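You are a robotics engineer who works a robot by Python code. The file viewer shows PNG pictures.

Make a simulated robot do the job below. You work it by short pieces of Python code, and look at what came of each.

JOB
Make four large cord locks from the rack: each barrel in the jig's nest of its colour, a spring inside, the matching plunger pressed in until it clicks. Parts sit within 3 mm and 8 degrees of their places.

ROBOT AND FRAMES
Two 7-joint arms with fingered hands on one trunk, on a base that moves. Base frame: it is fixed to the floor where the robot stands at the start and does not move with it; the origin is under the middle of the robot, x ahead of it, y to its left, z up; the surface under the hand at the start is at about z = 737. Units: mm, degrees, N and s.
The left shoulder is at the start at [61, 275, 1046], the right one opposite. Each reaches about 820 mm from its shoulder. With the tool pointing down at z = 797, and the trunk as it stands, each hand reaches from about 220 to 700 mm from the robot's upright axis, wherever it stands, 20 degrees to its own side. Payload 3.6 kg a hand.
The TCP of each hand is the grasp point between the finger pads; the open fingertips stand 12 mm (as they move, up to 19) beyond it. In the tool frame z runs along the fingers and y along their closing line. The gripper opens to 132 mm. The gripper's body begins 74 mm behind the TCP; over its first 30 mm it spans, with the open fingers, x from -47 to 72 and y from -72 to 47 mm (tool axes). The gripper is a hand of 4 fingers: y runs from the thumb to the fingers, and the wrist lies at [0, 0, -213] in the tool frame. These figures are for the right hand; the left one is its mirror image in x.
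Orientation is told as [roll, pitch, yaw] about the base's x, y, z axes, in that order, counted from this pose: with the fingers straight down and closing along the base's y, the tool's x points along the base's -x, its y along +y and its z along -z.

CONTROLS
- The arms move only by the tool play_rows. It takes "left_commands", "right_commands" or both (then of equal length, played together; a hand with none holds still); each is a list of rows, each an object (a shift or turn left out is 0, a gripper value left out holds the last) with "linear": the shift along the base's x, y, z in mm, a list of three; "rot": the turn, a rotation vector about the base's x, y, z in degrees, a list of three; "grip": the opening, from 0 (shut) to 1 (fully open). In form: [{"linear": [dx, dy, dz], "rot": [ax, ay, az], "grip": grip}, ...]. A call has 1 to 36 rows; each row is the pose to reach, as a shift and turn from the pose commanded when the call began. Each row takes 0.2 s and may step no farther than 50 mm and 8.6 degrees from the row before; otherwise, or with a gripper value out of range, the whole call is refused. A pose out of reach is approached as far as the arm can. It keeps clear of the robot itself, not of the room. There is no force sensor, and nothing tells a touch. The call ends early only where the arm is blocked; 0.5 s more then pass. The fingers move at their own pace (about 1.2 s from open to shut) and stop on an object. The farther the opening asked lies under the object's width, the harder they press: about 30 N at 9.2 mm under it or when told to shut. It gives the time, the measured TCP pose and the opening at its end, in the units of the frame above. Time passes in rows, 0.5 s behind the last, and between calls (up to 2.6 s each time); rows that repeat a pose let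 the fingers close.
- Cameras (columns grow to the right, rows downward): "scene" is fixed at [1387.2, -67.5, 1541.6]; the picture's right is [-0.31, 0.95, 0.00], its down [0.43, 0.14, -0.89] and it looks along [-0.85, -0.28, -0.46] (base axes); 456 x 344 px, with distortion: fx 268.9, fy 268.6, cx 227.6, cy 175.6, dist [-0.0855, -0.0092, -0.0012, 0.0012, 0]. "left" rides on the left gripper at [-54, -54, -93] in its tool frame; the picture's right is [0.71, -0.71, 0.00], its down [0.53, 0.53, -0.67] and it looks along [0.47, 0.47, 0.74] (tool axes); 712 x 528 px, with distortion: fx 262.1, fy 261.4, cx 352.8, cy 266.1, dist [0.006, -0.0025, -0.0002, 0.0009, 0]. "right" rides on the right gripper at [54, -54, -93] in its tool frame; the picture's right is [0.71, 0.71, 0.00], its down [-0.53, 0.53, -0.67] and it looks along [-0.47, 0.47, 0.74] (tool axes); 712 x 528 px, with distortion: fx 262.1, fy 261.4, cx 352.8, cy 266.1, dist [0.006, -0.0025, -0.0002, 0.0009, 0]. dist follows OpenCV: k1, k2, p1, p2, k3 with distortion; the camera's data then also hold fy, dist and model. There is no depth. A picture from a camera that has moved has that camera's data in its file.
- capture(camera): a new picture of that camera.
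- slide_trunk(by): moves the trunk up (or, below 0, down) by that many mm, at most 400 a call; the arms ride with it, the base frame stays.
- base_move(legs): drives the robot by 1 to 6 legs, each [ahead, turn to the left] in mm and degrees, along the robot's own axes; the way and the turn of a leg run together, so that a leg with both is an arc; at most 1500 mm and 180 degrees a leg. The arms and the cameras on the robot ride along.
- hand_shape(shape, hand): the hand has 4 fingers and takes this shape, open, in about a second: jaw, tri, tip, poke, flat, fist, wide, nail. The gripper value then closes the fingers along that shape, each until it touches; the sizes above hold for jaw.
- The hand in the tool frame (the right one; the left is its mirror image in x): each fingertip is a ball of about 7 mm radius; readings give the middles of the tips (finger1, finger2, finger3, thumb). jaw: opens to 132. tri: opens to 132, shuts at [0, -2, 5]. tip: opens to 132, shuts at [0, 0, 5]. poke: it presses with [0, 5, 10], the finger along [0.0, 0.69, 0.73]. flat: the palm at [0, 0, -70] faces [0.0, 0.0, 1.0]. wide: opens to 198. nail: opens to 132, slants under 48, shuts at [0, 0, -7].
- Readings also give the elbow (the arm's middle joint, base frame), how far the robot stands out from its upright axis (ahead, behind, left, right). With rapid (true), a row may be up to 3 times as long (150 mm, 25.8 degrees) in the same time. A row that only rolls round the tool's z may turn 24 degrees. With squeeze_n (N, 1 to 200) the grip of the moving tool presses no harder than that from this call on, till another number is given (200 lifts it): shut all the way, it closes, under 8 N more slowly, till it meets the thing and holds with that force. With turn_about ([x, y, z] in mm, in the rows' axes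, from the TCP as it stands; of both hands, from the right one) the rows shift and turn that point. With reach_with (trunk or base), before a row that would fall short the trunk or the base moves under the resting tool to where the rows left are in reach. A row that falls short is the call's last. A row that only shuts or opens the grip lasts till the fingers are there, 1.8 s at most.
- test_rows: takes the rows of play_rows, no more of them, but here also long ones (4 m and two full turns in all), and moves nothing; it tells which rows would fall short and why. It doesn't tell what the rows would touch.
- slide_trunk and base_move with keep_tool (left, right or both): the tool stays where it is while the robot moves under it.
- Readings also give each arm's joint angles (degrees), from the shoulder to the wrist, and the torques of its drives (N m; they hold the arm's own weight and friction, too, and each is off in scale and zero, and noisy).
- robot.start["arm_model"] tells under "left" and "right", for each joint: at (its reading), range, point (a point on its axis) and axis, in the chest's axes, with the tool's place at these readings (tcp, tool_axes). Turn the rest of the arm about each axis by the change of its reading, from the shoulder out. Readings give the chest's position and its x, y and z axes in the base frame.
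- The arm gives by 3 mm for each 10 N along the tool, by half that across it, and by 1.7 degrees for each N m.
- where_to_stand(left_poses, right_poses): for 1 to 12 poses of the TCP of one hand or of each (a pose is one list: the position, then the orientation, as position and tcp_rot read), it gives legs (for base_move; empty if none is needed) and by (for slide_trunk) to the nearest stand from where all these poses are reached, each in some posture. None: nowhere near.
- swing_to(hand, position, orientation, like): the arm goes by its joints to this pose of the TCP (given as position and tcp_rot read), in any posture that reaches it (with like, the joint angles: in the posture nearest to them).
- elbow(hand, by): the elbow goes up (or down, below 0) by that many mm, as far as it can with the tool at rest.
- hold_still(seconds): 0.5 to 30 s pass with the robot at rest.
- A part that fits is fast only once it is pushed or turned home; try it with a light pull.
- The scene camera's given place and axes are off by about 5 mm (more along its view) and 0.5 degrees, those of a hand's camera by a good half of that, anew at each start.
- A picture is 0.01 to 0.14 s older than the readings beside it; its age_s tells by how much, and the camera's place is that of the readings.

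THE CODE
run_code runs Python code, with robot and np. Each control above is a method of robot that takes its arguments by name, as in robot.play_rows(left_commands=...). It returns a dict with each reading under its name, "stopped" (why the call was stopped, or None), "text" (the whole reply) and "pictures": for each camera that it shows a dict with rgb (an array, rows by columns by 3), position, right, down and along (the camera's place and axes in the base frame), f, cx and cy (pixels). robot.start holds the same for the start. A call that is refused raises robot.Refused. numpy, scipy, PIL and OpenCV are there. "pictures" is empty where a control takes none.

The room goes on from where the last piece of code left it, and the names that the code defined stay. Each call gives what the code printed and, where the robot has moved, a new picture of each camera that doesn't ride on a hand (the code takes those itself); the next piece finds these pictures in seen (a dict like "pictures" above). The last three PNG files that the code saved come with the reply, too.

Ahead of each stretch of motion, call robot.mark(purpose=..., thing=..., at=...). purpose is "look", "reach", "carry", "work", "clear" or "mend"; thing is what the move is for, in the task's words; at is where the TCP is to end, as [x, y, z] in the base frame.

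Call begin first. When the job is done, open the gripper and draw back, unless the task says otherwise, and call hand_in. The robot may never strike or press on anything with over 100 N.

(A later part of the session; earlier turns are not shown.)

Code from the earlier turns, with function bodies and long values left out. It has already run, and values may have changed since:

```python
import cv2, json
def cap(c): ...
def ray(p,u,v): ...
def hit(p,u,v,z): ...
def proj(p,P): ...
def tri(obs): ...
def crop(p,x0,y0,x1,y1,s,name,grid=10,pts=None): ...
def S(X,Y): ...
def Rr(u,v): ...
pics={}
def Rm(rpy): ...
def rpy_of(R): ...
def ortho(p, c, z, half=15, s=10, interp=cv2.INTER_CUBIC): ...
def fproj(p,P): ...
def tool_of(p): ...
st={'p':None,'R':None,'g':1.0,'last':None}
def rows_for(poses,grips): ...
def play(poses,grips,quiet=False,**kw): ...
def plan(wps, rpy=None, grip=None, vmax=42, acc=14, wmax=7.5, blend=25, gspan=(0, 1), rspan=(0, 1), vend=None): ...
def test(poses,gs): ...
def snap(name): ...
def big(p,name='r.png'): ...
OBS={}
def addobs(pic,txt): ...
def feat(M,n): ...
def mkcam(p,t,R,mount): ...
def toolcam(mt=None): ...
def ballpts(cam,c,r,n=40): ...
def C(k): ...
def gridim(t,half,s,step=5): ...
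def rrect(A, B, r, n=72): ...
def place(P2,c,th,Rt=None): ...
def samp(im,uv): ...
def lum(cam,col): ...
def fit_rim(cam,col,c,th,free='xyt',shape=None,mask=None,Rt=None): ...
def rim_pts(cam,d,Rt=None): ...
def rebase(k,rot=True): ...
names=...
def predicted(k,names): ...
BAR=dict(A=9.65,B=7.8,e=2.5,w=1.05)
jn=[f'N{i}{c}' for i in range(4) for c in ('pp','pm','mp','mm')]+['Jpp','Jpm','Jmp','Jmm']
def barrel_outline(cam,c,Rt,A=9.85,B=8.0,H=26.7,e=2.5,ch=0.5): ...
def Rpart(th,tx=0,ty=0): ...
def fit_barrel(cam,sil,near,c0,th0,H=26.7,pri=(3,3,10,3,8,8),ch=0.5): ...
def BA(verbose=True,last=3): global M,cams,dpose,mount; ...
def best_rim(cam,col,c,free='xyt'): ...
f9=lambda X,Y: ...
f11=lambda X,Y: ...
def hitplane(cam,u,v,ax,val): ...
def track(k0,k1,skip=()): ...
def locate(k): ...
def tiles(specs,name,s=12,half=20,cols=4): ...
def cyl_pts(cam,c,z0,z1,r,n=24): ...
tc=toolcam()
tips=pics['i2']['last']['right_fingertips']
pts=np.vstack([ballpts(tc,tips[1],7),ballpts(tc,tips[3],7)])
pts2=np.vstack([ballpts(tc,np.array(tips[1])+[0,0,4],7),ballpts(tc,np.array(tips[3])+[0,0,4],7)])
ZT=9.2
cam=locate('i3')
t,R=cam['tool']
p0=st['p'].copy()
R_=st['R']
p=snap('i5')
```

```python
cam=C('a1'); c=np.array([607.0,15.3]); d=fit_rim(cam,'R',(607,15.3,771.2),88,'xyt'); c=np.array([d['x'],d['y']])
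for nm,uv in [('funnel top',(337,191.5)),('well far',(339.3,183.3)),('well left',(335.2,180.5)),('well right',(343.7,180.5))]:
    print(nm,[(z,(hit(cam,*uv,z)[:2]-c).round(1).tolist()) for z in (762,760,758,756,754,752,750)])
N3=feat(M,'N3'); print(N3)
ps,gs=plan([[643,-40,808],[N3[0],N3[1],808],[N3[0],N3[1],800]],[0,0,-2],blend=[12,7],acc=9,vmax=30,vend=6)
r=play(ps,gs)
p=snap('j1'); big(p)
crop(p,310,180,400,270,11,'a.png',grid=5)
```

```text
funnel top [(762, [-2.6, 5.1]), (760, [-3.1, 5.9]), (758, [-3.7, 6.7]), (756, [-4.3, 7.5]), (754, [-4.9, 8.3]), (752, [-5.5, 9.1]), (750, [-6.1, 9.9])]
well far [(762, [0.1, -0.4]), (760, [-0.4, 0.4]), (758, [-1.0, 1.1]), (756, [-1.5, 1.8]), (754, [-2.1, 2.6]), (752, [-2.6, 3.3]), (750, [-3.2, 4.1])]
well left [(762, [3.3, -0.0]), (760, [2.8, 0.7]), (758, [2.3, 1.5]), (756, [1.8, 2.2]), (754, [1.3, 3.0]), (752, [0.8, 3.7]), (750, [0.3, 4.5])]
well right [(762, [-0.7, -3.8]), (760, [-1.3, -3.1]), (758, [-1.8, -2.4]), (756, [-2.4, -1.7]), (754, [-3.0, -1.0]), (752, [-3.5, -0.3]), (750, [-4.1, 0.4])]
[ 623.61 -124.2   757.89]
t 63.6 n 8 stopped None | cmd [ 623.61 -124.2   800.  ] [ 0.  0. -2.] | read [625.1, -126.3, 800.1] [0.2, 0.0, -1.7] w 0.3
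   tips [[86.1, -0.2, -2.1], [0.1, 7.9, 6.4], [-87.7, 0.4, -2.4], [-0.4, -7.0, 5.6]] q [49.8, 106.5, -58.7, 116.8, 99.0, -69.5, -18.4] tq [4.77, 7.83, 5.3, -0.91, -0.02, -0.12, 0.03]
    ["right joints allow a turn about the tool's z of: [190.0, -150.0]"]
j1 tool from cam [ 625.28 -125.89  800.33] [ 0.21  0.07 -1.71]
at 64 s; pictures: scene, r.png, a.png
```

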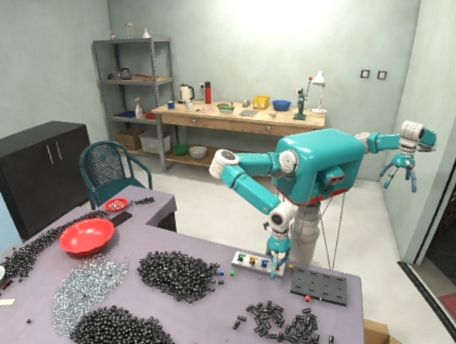

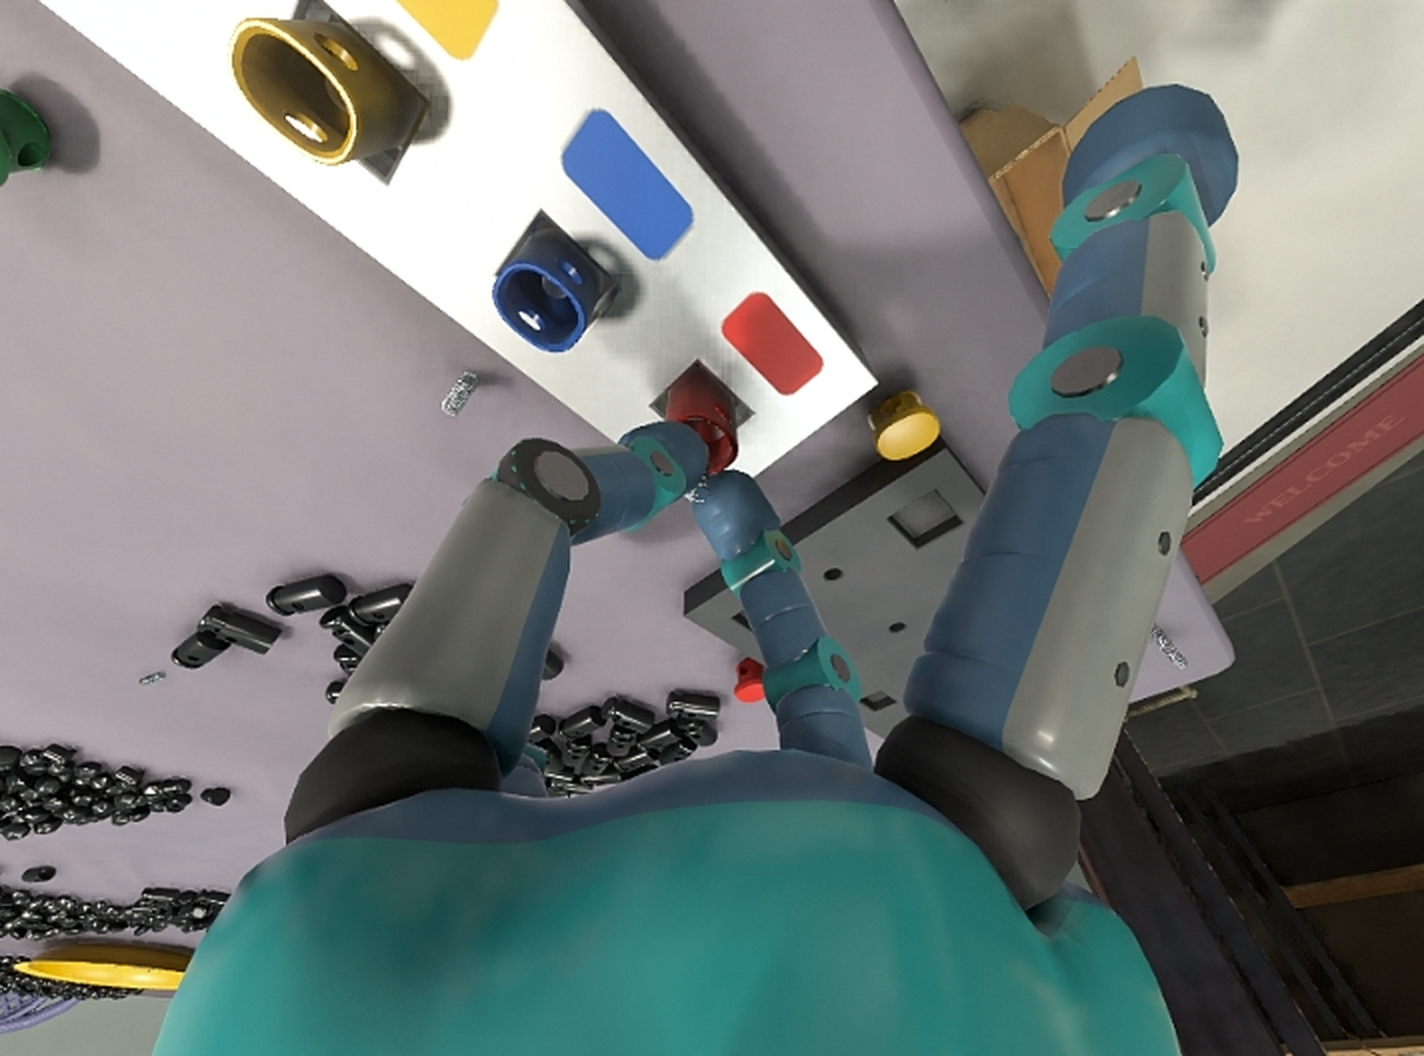

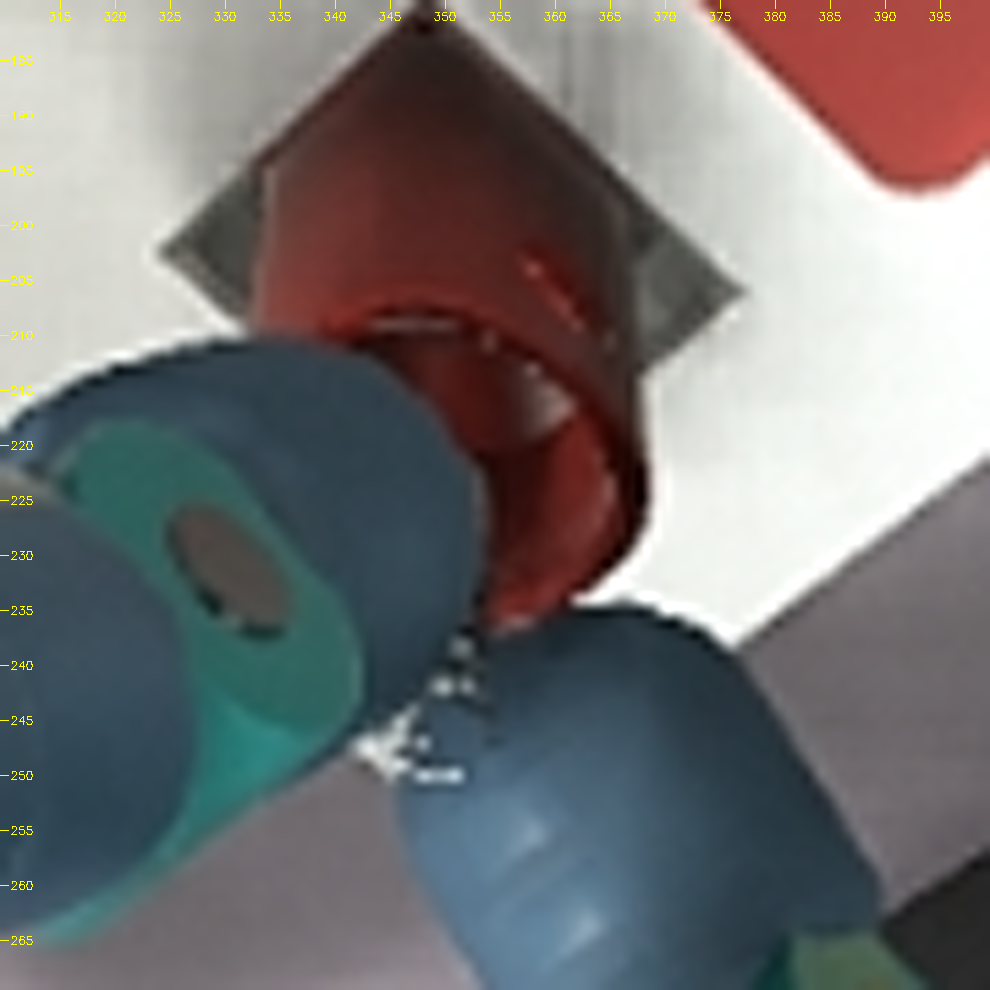

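```python
def corner_tiles(k,ns,name='a.png',half=9,s=16,cols=5):
    pp=predicted(k,ns); tiles([(k,*pp[n],[pp[n]]) for n in ns],name,s=s,half=half,cols=cols); print({n:pp[n].round(1).tolist() for n in ns})
def subpix(k,ns,shift=(0,0),win=4):
    g=cv2.cvtColor(pics[k]['rgb'],cv2.COLOR_RGB2GRAY); pp=predicted(k,ns)
    p0=np.array([pp[n]+shift for n in ns],np.float32).reshape(-1,1,2)
    p1=cv2.cornerSubPix(g,p0.copy(),(win,win),(-1,-1),(3,50,0.001))[:,0]
    OBS[k]=[(n,float(q[0]),float(q[1])) for n,q in zip(ns,p1)]
    return p1
ns=['N3pm','N3mp','N3mm','Jmp','N2mm','N2mp','N1pp','N1mp','Kpm','B0mp']
q=subpix('j1',ns); cam=locate('j1'); pp=predicted('j1',ns)
tiles([('j1',*u,[u,pp[n]]) for n,u in zip(ns,q)],'a.png',s=16,half=9,cols=5)
print([(n,(pp[n]-u).round(1)) for n,u in zip(ns,q)])
print(fit_rim(cam,'B',feat(M,'N2')+[0,0,16.5],88,'xyzt'),feat(M,'N2'))
print(fit_rim(cam,'Y',feat(M,'N1')+[0,0,16.5],88,'xyzt'),feat(M,'N1'))
```

```text
j1 dpose [-1.31  0.74 -0.06 -0.02  0.07  0.24] rms 1.06 tool [ 623.97 -125.16  800.27] [ 0.18  0.14 -1.47]
[('N3pm', array([-0.5, -0.1])), ('N3mp', array([0.9, 0.6])), ('N3mm', array([ 0.3, -0.6])), ('Jmp', array([ 0.6, -0.4])), ('N2mm', array([ 0.4, -1.3])), ('N2mp', array([-2.7,  1. ])), ('N1pp', array([ 0.8, -0. ])), ('N1mp', array([-2.8,  1. ])), ('Kpm', array([-0.1, -0.6])), ('B0mp', array([0.1, 0. ]))]
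{'x': 624.07, 'y': -172.62, 'z': 773.31, 't': 89.02, 'A': 9.65, 'B': 7.8, 'e': 2.5, 'w': 1.05, 'score': 18.58} [ 621.97 -172.13  757.89]
{'x': 620.79, 'y': -220.65, 'z': 776.04, 't': 88.16, 'A': 9.65, 'B': 7.8, 'e': 2.5, 'w': 1.05, 'score': 19.21} [ 620.32 -220.05  757.89]
at 64 s; pictures: a.png
```

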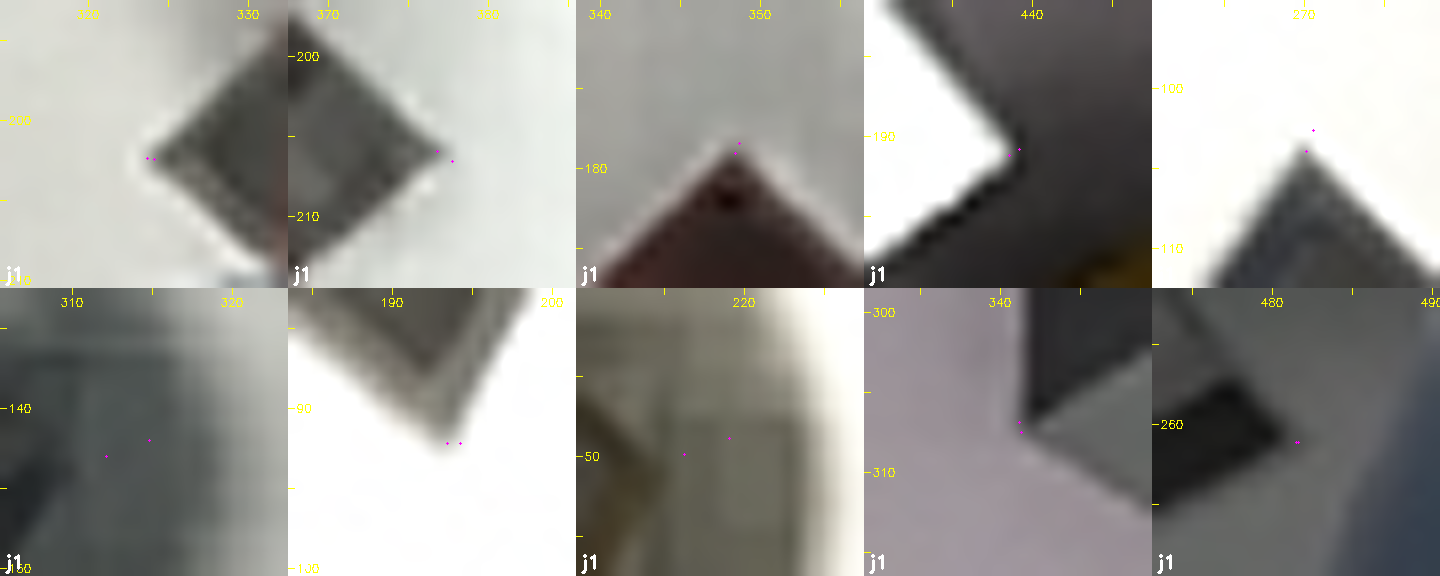

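```python
OBS['j1']=[]; addobs('j1','N3pm 323.6 202.3;N3mp 377.6 206.1;N3mm 348.3 178.4;Jmp 439 191.2;N2mm 270 103.2;N1pp 193.4 93;Kpm 341.3 307.5;B0mp 481.7 261;N2mp 308.6 142')
for k in ('i2','i3'): OBS.pop(k,None)
BA(last=2)
cam=C('j1'); t,R=cam['tool']; print('tool',t)
ZR=774.3
def rimring(cam,n,dz=0): 
    c=feat(M,n); return rim_pts(cam,dict(x=c[0],y=c[1],z=ZR+dz,t=90+M['tj'],**BAR))
tiles([('j1',272,142,rimring(cam,'N2')),('j1',150,45,rimring(cam,'N1')),('j1',350,215,rimring(cam,'N3'))],'a.png',s=7,half=40,cols=3)
for n,c in (('N2','B'),('N1','Y')):
    print(fit_rim(cam,c,[*feat(M,n)[:2],ZR],88,'xyt'),feat(M,n))
```

```text
{'xr': 647.49, 'yr': 37.75, 'tr': -1.99, 'zr': 749.05, 'pr': 48.08, 'aB': -40.11, 'aP': 39.96, 'wBa': 18.86, 'wBb': 22.33, 'wPa': 14.47, 'wPb': 17.54, 'A0': -60.15, 'A1': 59.72, 'Bh': 95.93, 'xj': 621.23, 'yj': -196.49, 'tj': -1.93, 'zj': 757.79, 'pj': 47.95, 'wNa': 19.77, 'wNb': 23.21, 'JA0': -39.78, 'JA1': 25.79, 'JB': 99.7}
mount [-0.82  2.65  3.22 -0.5  -0.16 -0.14] sd [0.46 0.46 0.56 0.07 0.06 0.12]
i1 dpose [ 0.28  0.31  0.02  0.05 -0.11 -0.03] rms 0.25 []
j1 dpose [-1.02  0.63 -0.18 -0.03  0.03  0.02] rms 0.75 [('N2mp', array([2.8, 1. ]))]
tool [ 624.26 -125.26  800.14]
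{'x': 623.3, 'y': -172.86, 'z': 774.3, 't': 90.74, 'A': 9.65, 'B': 7.8, 'e': 2.5, 'w': 1.05, 'score': 18.28} [ 622.04 -172.52  757.79]
{'x': 620.97, 'y': -221.58, 'z': 774.3, 't': 91.98, 'A': 9.65, 'B': 7.8, 'e': 2.5, 'w': 1.05, 'score': 19.04} [ 620.42 -220.45  757.79]
at 64 s; pictures: a.png
```

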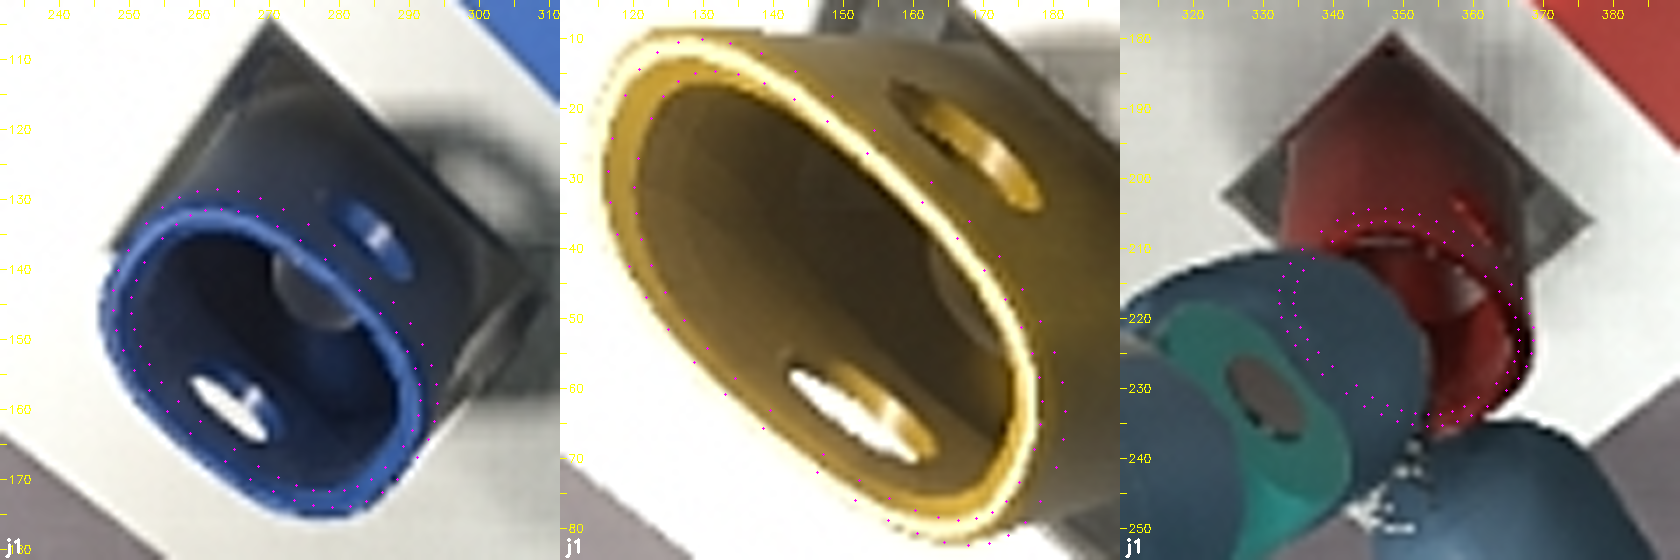

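```python
pp=predicted('g1',jn+names)
crop(pics['g1'],485,10,712,260,5,'a.png',pts=list(pp.values()))
crop(pics['g1'],315,215,450,380,6,'b.png',pts=list(pp.values()))
print({k:v.round(1).tolist() for k,v in pp.items() if 0<v[0]<712 and 0<v[1]<400})
```

```text
{'N2pp': [570.8, 96.4], 'N2pm': [632.0, 24.6], 'N2mp': [603.2, 118.4], 'N2mm': [665.6, 53.9], 'N3pp': [485.0, 197.0], 'N3pm': [521.2, 154.5], 'N3mp': [513.8, 210.3], 'N3mm': [551.8, 171.2], 'Jpp': [440.2, 211.6], 'Jmp': [530.0, 249.1], 'B0pp': [419.8, 299.7], 'B0pm': [437.1, 281.4], 'B0mp': [439.8, 305.8], 'B0mm': [458.1, 288.3], 'B1pp': [389.5, 331.8], 'B1pm': [402.5, 318.0], 'B1mp': [407.7, 336.4], 'B1mm': [421.6, 323.2], 'B2pp': [366.1, 356.7], 'B2pm': [376.3, 345.9], 'B2mp': [382.8, 360.3], 'B2mm': [393.6, 349.9], 'B3pp': [347.5, 376.6], 'B3pm': [355.7, 367.9], 'B3mp': [362.8, 379.4], 'B3mm': [371.5, 371.1], 'P0pp': [326.1, 268.9], 'P0pm': [335.3, 250.8], 'P0mp': [345.5, 274.8], 'P0mm': [355.7, 257.5], 'P1pp': [305.8, 308.9], 'P1pm': [312.5, 295.6], 'P1mp': [322.9, 313.2], 'P1mm': [330.4, 300.5], 'P2pp': [290.5, 339.0], 'P2pm': [295.7, 328.9], 'P2mp': [305.8, 342.3], 'P2mm': [311.5, 332.5], 'P3pp': [278.6, 362.5], 'P3pm': [282.7, 354.5], 'P3mp': [292.4, 365.1], 'P3mm': [297.0, 357.3], 'S0': [392.3, 279.6], 'S1': [363.7, 316.7], 'S2': [341.9, 344.9], 'S3': [324.9, 367.1], 'Kpp': [263.5, 366.6], 'Kpm': [324.8, 226.5], 'Kmp': [366.4, 385.4], 'Kmm': [481.3, 281.4]}
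at 64 s; pictures: a.png, b.png
```

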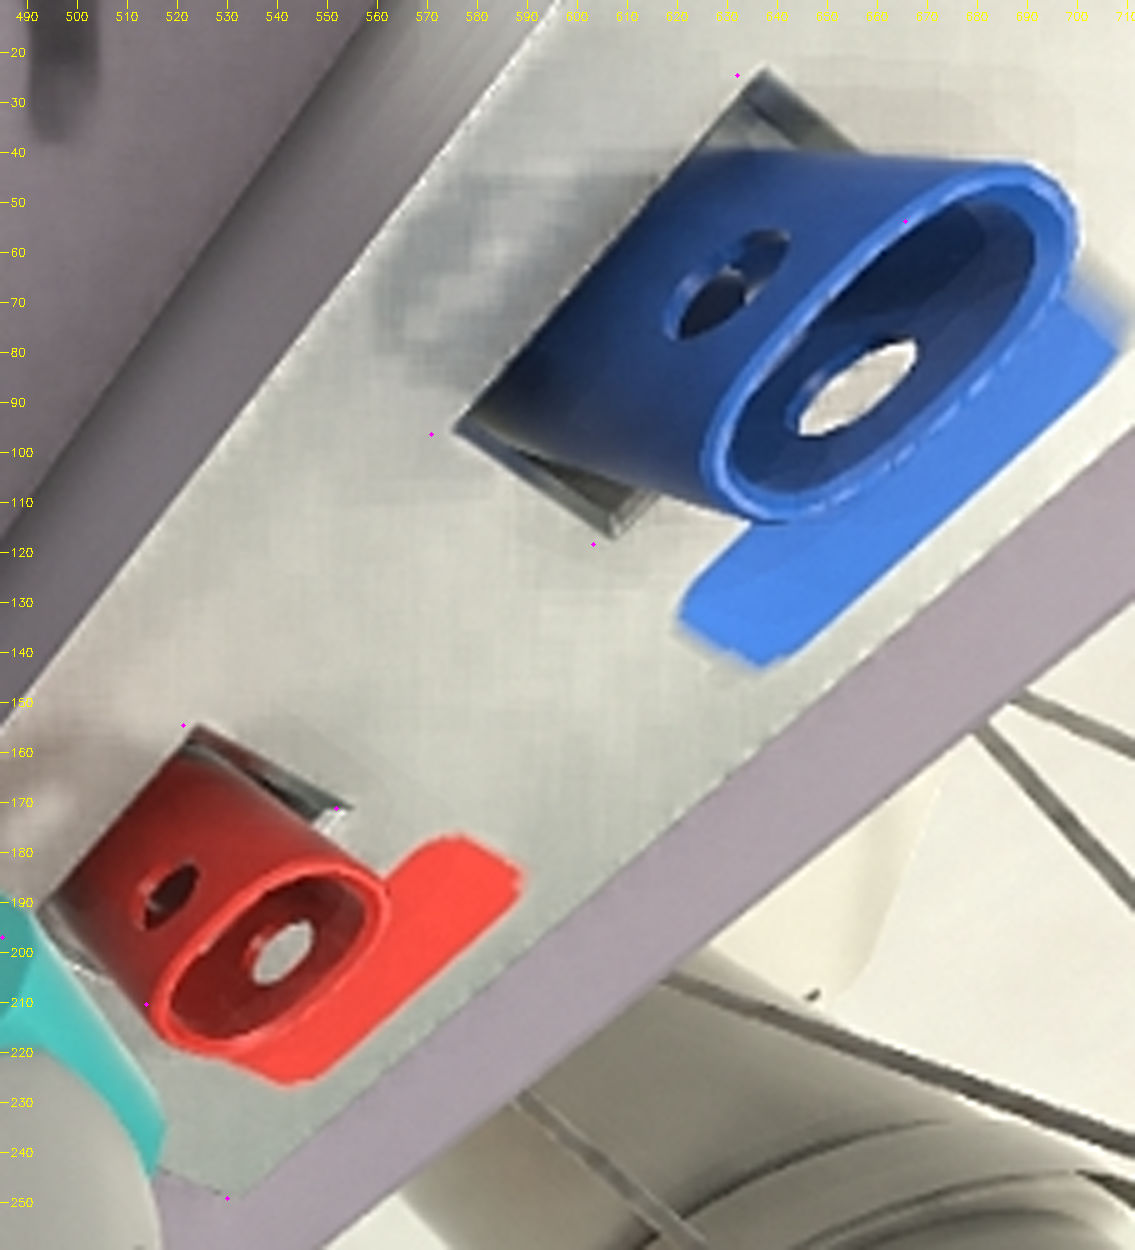

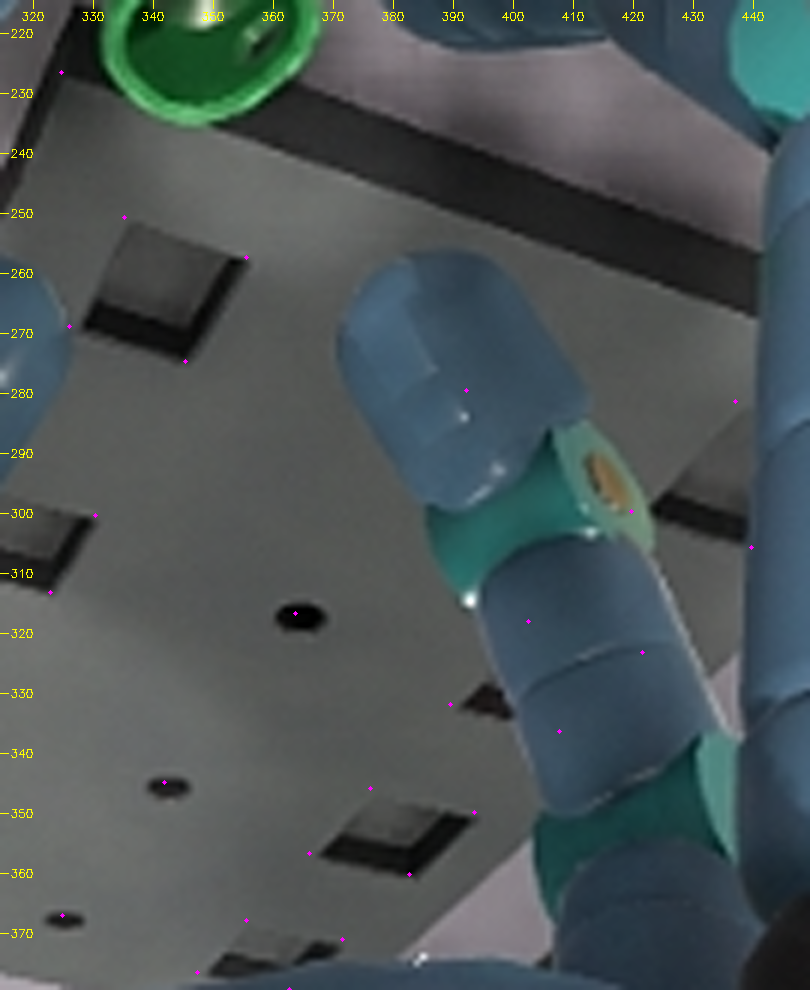

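```python
addobs('g1','N2pm 637.7 22.7;N2pp 574.5 95.4;N2mp 607.4 118;N3pm 524.2 153.8;N3mm 555.6 170.8;Jmp 532 249.5;Kpm 325.4 227.2;P0mp 345.8 275.4;P0mm 356.6 258;P0pp 327.5 269.6;S1 364.6 317.3;S2 342.6 345.7;S3 325.3 367.8;B2mp 383.6 361.2')
OBS['j1']=[o for o in OBS['j1'] if o[0]!='N2mp']+[('N2mp',311,142.3)]*0
BA(last=2)
def rimpx(k,col,c,th=88):
    d=fit_rim(C(k),col,c,th,'xyt'); return (C(k),*fproj(C(k),[d['x'],d['y'],d['z']])[0]),d
for n,col,ks in (('N2','B',('d1','g1','j1')),('N3','R',('g1',))):
    for z in (775.5,):
        O=[]
        for k in ks:
            o,d=rimpx(k,col,[*feat(M,n)[:2],z]); O.append(o); print(k,d)
        if len(O)>1: print(n,tri(O),feat(M,n))
        else: print(feat(M,n))
tiles([('g1',662,78,rimring(C('g1'),'N2',1.2)),('g1',538,201,rimring(C('g1'),'N3',1.2)),('d1',432,158,rimring(C('d1'),'N2',1.2))],'a.png',s=6,half=45,cols=3)
```

```text
{'xr': 647.51, 'yr': 37.72, 'tr': -2.0, 'zr': 749.09, 'pr': 48.06, 'aB': -40.1, 'aP': 39.93, 'wBa': 18.85, 'wBb': 22.32, 'wPa': 14.44, 'wPb': 17.54, 'A0': -60.13, 'A1': 59.69, 'Bh': 95.88, 'xj': 621.19, 'yj': -196.45, 'tj': -1.97, 'zj': 757.77, 'pj': 47.91, 'wNa': 19.79, 'wNb': 23.27, 'JA0': -39.74, 'JA1': 25.81, 'JB': 99.66}
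mount [-0.93  2.6   3.36 -0.52 -0.16 -0.13] sd [0.45 0.45 0.55 0.06 0.05 0.11]
j1 dpose [-1.09  0.53 -0.17  0.02  0.03  0.04] rms 0.23 []
g1 dpose [ 0.34  0.59 -1.01  0.01 -0.   -0.01] rms 0.23 []
d1 {'x': 622.41, 'y': -173.43, 'z': 775.5, 't': 86.09, 'A': 9.65, 'B': 7.8, 'e': 2.5, 'w': 1.05, 'score': 11.48}
g1 {'x': 622.28, 'y': -172.86, 'z': 775.5, 't': 89.96, 'A': 9.65, 'B': 7.8, 'e': 2.5, 'w': 1.05, 'score': 15.82}
j1 {'x': 622.81, 'y': -172.95, 'z': 775.5, 't': 89.25, 'A': 9.65, 'B': 7.8, 'e': 2.5, 'w': 1.05, 'score': 17.62}
N2 (array([ 622.58, -173.07,  775.8 ]), [array([-0.8,  0.7]), array([ 0.9, -1. ]), array([-0.1, -0.3])]) [ 622.02 -172.51  757.77]
g1 {'x': 623.95, 'y': -124.75, 'z': 775.5, 't': 81.41, 'A': 9.65, 'B': 7.8, 'e': 2.5, 'w': 1.05, 'score': 12.06}
[ 623.66 -124.63  757.77]
at 64 s; pictures: a.png
```

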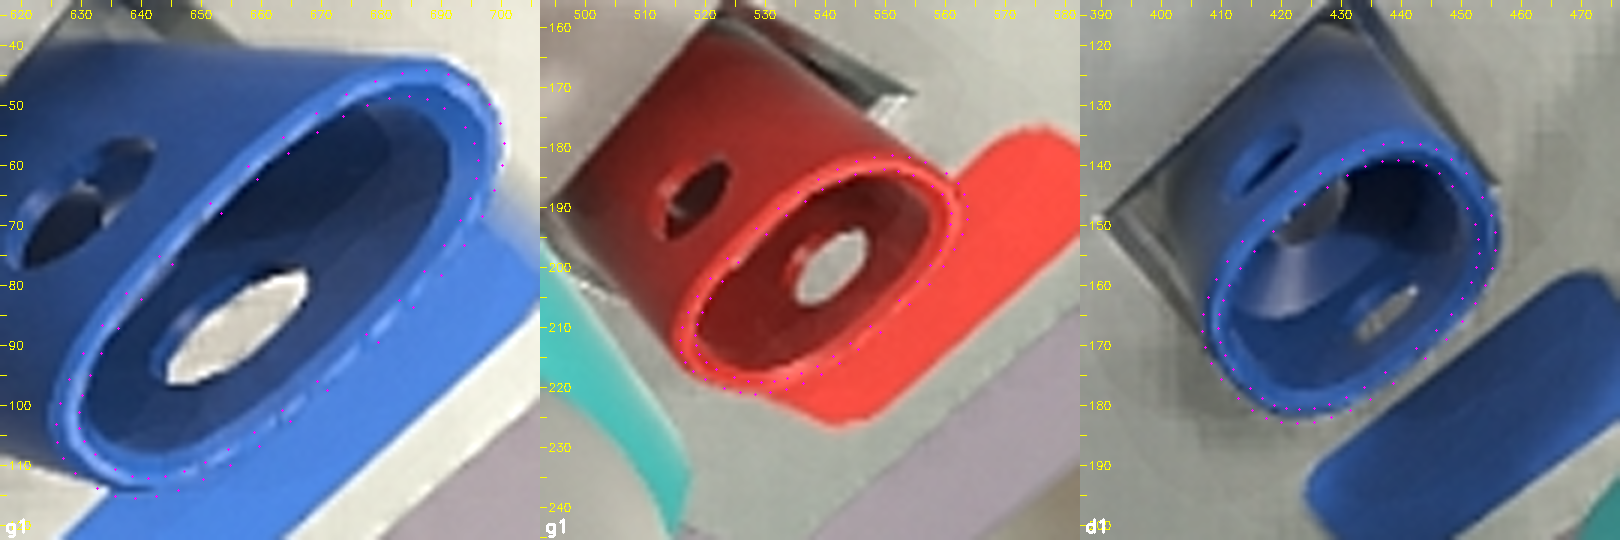

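```python
ZR=775.6
tc=toolcam(); sp_t=hitplane(tc,349.2,246.3,2,4.6); print('spring top in tool',sp_t)
cam=C('j1'); t,R=cam['tool']
tgt=np.array([624.05,-124.5,0])-(R@np.array([sp_t[0],sp_t[1],18]))*[1,1,0]; tgt[2]=792.3; print(t,tgt)
rebase('j1',rot=False); R_=st['R']; p0=st['p'].copy()
r=play([(p0+(tgt-p0)*[1,1,f],R_) for f in (.45,1)],[0]*2)
p=snap('j2'); track('j1','j2'); cam=locate('j2'); t,R=cam['tool']
print('spring foot',t+R@np.array([sp_t[0],sp_t[1],21.5]))
crop(p,310,180,400,270,11,'a.png',grid=5,pts=rim_pts(cam,dict(x=624.05,y=-124.5,z=ZR,t=88,**BAR)))
```

```text
spring top in tool [-0.02  0.2   4.6 ]
[ 624.19 -125.37  800.16] [ 624.06 -124.77  792.3 ]
t 64.5 n 2 stopped None | cmd [ 624.06 -124.77  792.3 ] [ 0.  0. -2.] | read [623.7, -124.6, 792.7] [0.2, 0.1, -1.7] w 0.3
   tips [[86.1, -0.2, -2.1], [0.1, 7.9, 6.4], [-87.7, 0.4, -2.4], [-0.4, -7.0, 5.6]] q [49.2, 105.7, -59.1, 116.9, 98.0, -68.7, -17.7] tq [4.48, 8.85, 5.19, -0.21, -0.05, 0.01, 0.05]
    ["right joints allow a turn about the tool's z of: [190.0, -150.0]"]
j2 tool from cam [ 622.89 -125.3   791.37] [ 0.19  0.11 -1.68]
[('N3pm', 279.5, 232.0), ('N3mp', 376.3, 212.7), ('N3mm', 344.7, 184.6), ('Jmp', 439.4, 197.6), ('N2mm', 261.1, 106.4), ('N1pp', 179.7, 95.6), ('Kpm', 339.1, 314.9), ('B0mp', 483.1, 268.0)]
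j2 dpose [0.31 1.47 0.7  0.08 0.05 0.03] rms 11.31 tool [ 623.2  -123.83  792.07] [ 0.26  0.16 -1.64]
spring foot [ 623.17 -123.53  770.57]
at 64 s; pictures: scene, a.png
```

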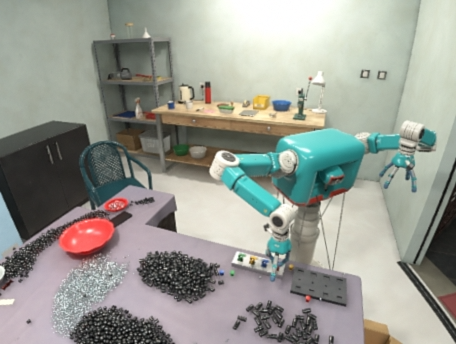

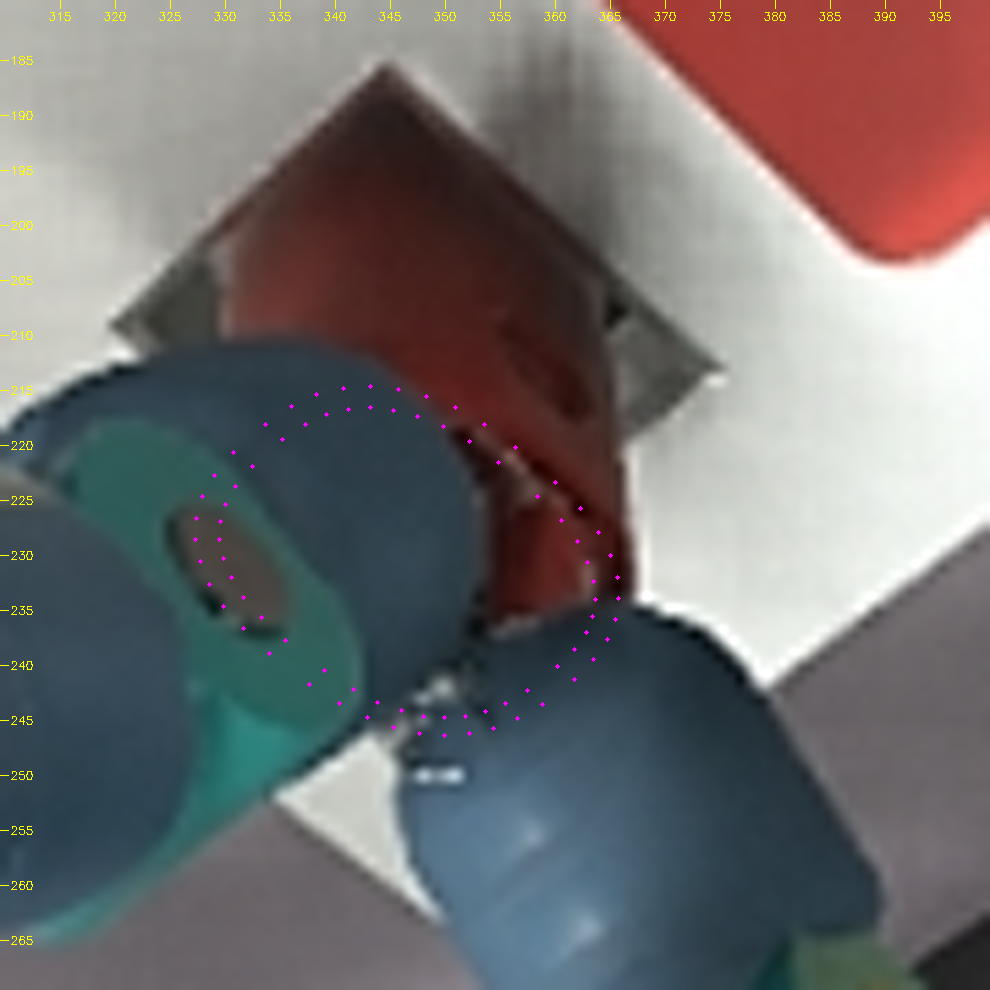

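```python
p0=st['p']+[0.6,-0.7,0]; R_=st['R']
r=play([(p0,R_),(p0,R_),(p0,R_)],[0,0,16/132])
p=snap('j3'); crop(p,310,180,400,270,7,'b.png',grid=5)
robot.mark(purpose="clear",thing="spring",at=[622,-112,830])
ps,gs=plan([p0+[0,0,22],[620,-112,828]],blend=10,acc=10)
r=play(ps,gs)
p=snap('j4'); crop(p,290,120,400,230,9,'a.png',grid=5)
```

```text
t 66.2 n 3 stopped None | cmd [ 624.66 -125.47  792.3 ] [ 0.  0. -2.] | read [623.6, -124.3, 793.3] [0.2, 0.0, -1.7] w 15.4
   tips [[96.3, 0.3, -9.1], [0.1, 15.2, 5.2], [-95.9, -0.4, -8.8], [0.0, -15.7, 7.0]] q [49.2, 105.7, -59.1, 116.7, 98.0, -68.7, -17.9] tq [5.1, 8.21, 5.27, -0.39, 0.05, -0.07, 0.01]
    ["right joints allow a turn about the tool's z of: [190.0, -150.0]"]
j3 tool from cam [ 623.32 -125.8   792.6 ] [ 0.23  0.01 -1.75]
t 67.5 n 5 stopped None | cmd [ 620. -112.  828.] [ 0.  0. -2.] | read [620.8, -111.2, 830.0] [0.3, 0.0, -1.7] w 15.4
   tips [[95.1, 0.8, -8.0], [0.1, 15.2, 5.2], [-95.9, -0.4, -8.8], [0.0, -15.7, 7.0]] q [52.8, 106.0, -55.5, 117.3, 101.0, -74.8, -16.4] tq [5.16, 7.34, 5.33, -0.77, 0.07, -0.14, 0.02]
    ["right joints allow a turn about the tool's z of: [180.0, -150.0]"]
j4 tool from cam [ 619.44 -111.9   828.77] [ 0.19  0.02 -1.79]
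at 68 s; pictures: scene, b.png, a.png
```

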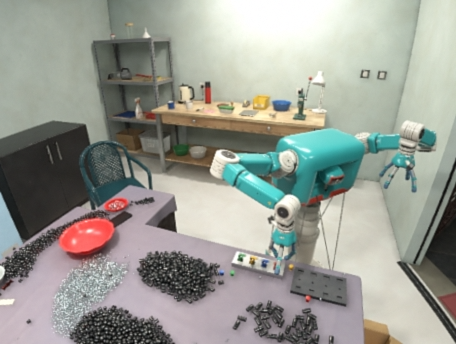

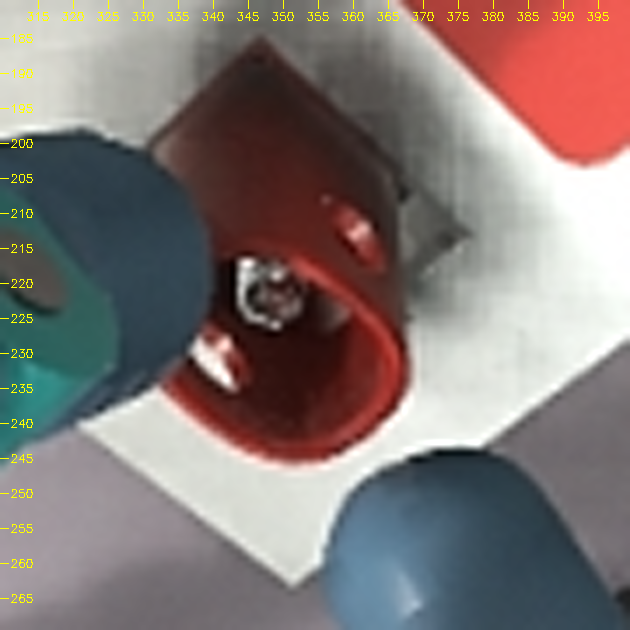

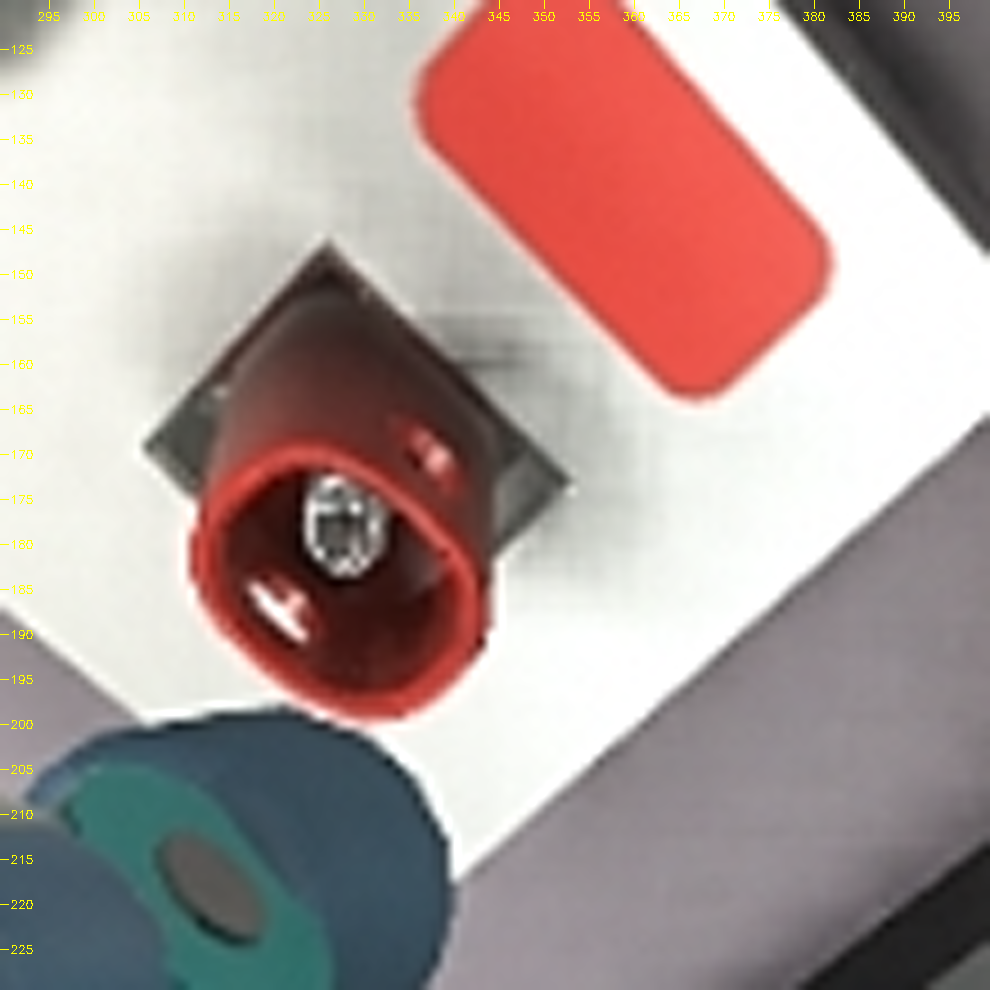

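```python
def spring_depth(k,rimuv,topuv):
    cam=C(k); c=hit(cam,*rimuv,ZR); o=cam['position']; d=ray(cam,*topuv)
    s=((c-o)[:2]@d[:2])/(d[:2]@d[:2]); P=o+s*d; print(k,'spring top z',P[2].round(1),'below rim',(ZR-P[2]).round(1),'side offset',(P-c)[:2].round(1))
spring_depth('j3',(348.5,230.2),(348,221.8)); spring_depth('j4',(327.3,184),(327.8,178.5))
X,e=tri([(C('c1'),291,316),(C('a1'),291.3,285),(C('t1'),362,111),(C('j1'),590.5,330.5)]); print(X,e)
rebase('j4',rot=False)
robot.mark(purpose="reach",thing="spring",at=[571,126.8,760])
ps,gs=plan([[571,126.8,800],[571,126.8,778]],[0,0,-2],grip=18/132,blend=18,acc=12,vmax=36,vend=7,gspan=(0,0.05))
gs=[20/132]*len(gs)
r=play(ps,gs)
p=snap('k1'); big(p)
pp=predicted('k1',names)
crop(p,250,100,430,290,6,'a.png',pts=np.vstack([cyl_pts(C('k1'),X,737,753.7,2.65),list(pp.values())]))
```

```text
j3 spring top z 768.1 below rim 7.5 side offset [ 0.2 -0.2]
j4 spring top z 768.3 below rim 7.3 side offset [ 0.1 -0.1]
[570.53 126.77 753.18] [array([ 0., -0.]), array([-0. ,  0.2]), array([0.9, 0. ]), array([-1.5,  0.4])]
t 70.4 n 12 stopped None | cmd [571.  126.8 778. ] [ 0.  0. -2.] | read [571.4, 127.6, 779.0] [0.2, 0.1, -1.7] w 19.4
   tips [[95.1, 0.8, -8.0], [0.1, 16.5, 4.9], [-95.9, -0.4, -8.8], [0.3, -17.5, 5.7]] q [70.9, 60.2, -62.3, 98.8, 84.4, -88.9, 8.9] tq [11.72, 4.61, 5.71, 0.63, -0.01, -0.01, -0.05]
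    ["right joints allow a turn about the tool's z of: [160.0, -180.0]"]
k1 tool from cam [572.81 128.07 777.12] [ 0.26  0.13 -1.74]
at 70 s; pictures: scene, r.png, a.png
```

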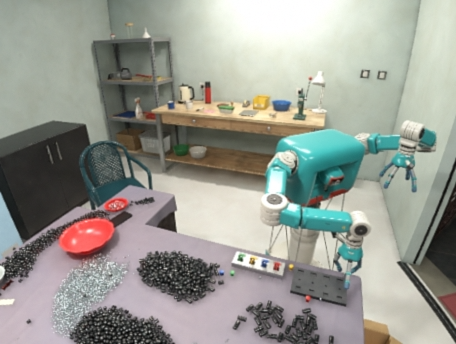

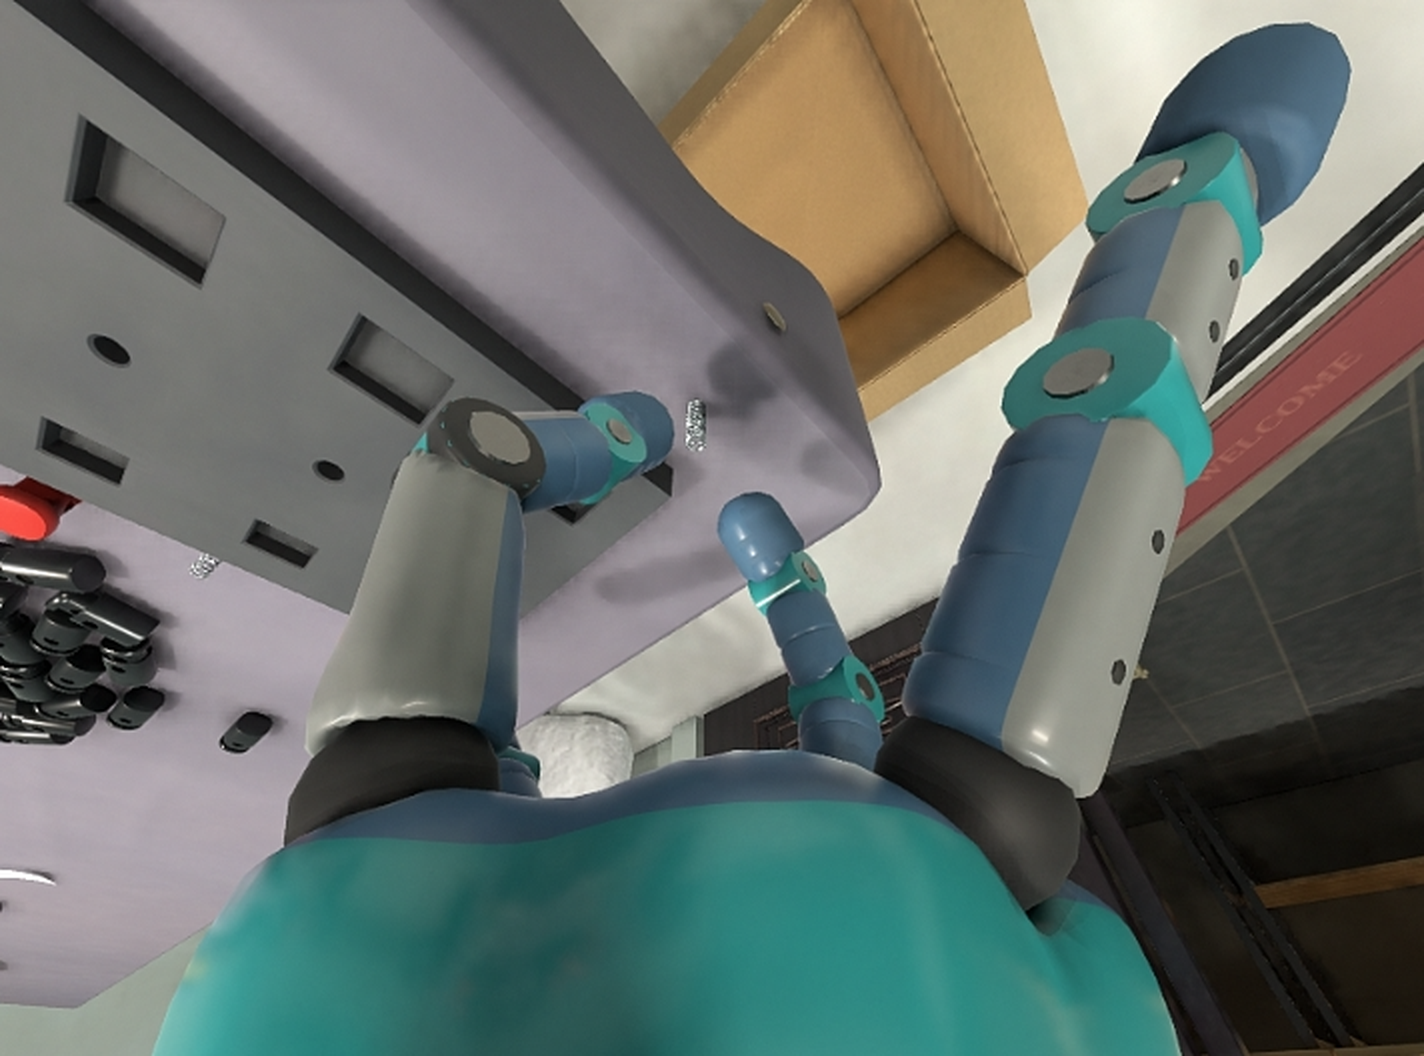

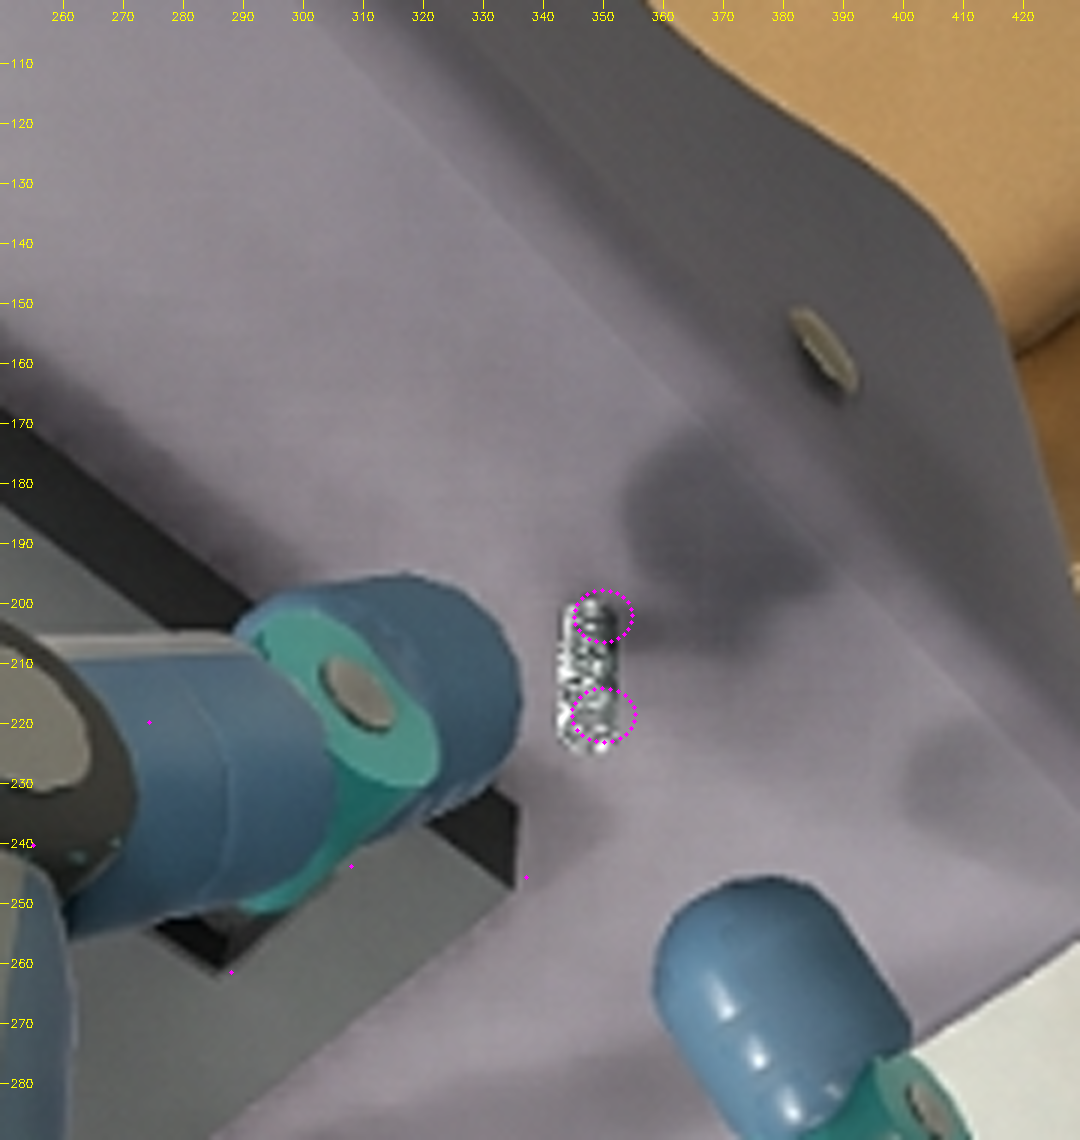

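```python
def addbig(k,txt):
    OBS[k]=[]
    for tok in txt.split(';'):
        w=tok.split(); OBS[k].append((w[0],float(w[1])/2-.25,float(w[2])/2-.25))
addbig('k1','Kmp 671 496;B3pp 573 526;B1mm 80 114;B1pm 64 204;B1pp 202 288;S1 109 350;S2 328 470;B2pm 327 370;B2mm 359 313;B2pp 420 426')
cam=locate('k1'); t,R=cam['tool']
top=hit(cam,347.4,220.5,754); bot=hit(cam,347.6,203.2,737); print(top,bot)
X,e=tri([(C('c1'),291,316),(C('a1'),291.3,285),(C('t1'),362,111),(cam,347.4,220.5)]); print(X,e)
rebase('k1',rot=False); R_=st['R']
tg=np.array([top[0],top[1]-0.1,759.6]); p0=st['p'].copy()
r=play([(p0+(tg-p0)*[g,g,f],R_) for g,f in ((.7,.25),(1,.62),(1,.88),(1,1))],[20/132]*4)
p=snap('k2'); track('k1','k2',skip=('B3pp',)); cam=locate('k2'); t,R=cam['tool']
print('spring in tool',R.T@(top-t))
crop(p,315,200,395,290,11,'a.png',grid=5,pts=np.vstack([cyl_pts(cam,top,737,754,2.65),fproj(tc,[[0,0,ZT]])]))
```

```text
k1 dpose [-2.14 -0.11  0.66 -0.02 -0.04  0.01] rms 0.49 tool [570.67 127.96 777.78] [ 0.24  0.09 -1.73]
[570.25 126.48 754.  ] [570.03 126.27 737.  ]
[570.87 126.7  753.23] [array([-0.3, -0.2]), array([-0.3, -0. ]), array([ 0.6, -0.1]), array([-0.5,  0.2])]
t 71.6 n 4 stopped None | cmd [570.25 126.38 759.6 ] [ 0.  0. -2.] | read [570.4, 125.9, 760.5] [0.3, 0.1, -1.7] w 19.4
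   tips [[95.1, 0.8, -8.0], [0.1, 16.5, 4.9], [-95.9, -0.4, -8.8], [0.3, -17.5, 5.7]] q [69.1, 59.7, -63.0, 98.7, 82.7, -87.1, 8.8] tq [11.36, 4.77, 5.81, 1.18, 0.01, -0.07, 0.03]
    ["right joints allow a turn about the tool's z of: [160.0, -180.0]"]
k2 tool from cam [571.19 123.98 759.58] [ 0.23  0.04 -1.77]
[('Kmp', 336.6, 272.3), ('B1mm', -2.4, 70.5), ('B1pp', 72.7, 164.6), ('S1', 23.7, 197.7), ('S2', 148.8, 259.3), ('B2pm', 146.0, 207.8), ('B2mm', 162.3, 177.9), ('B2pp', 197.6, 235.9)]
k2 dpose [-1.17  1.84 -0.09 -0.05  0.02  0.1 ] rms 0.58 tool [570.03 125.82 759.5 ] [ 0.18  0.06 -1.67]
spring in tool [-0.21  0.65  5.5 ]
at 72 s; pictures: scene, a.png
```

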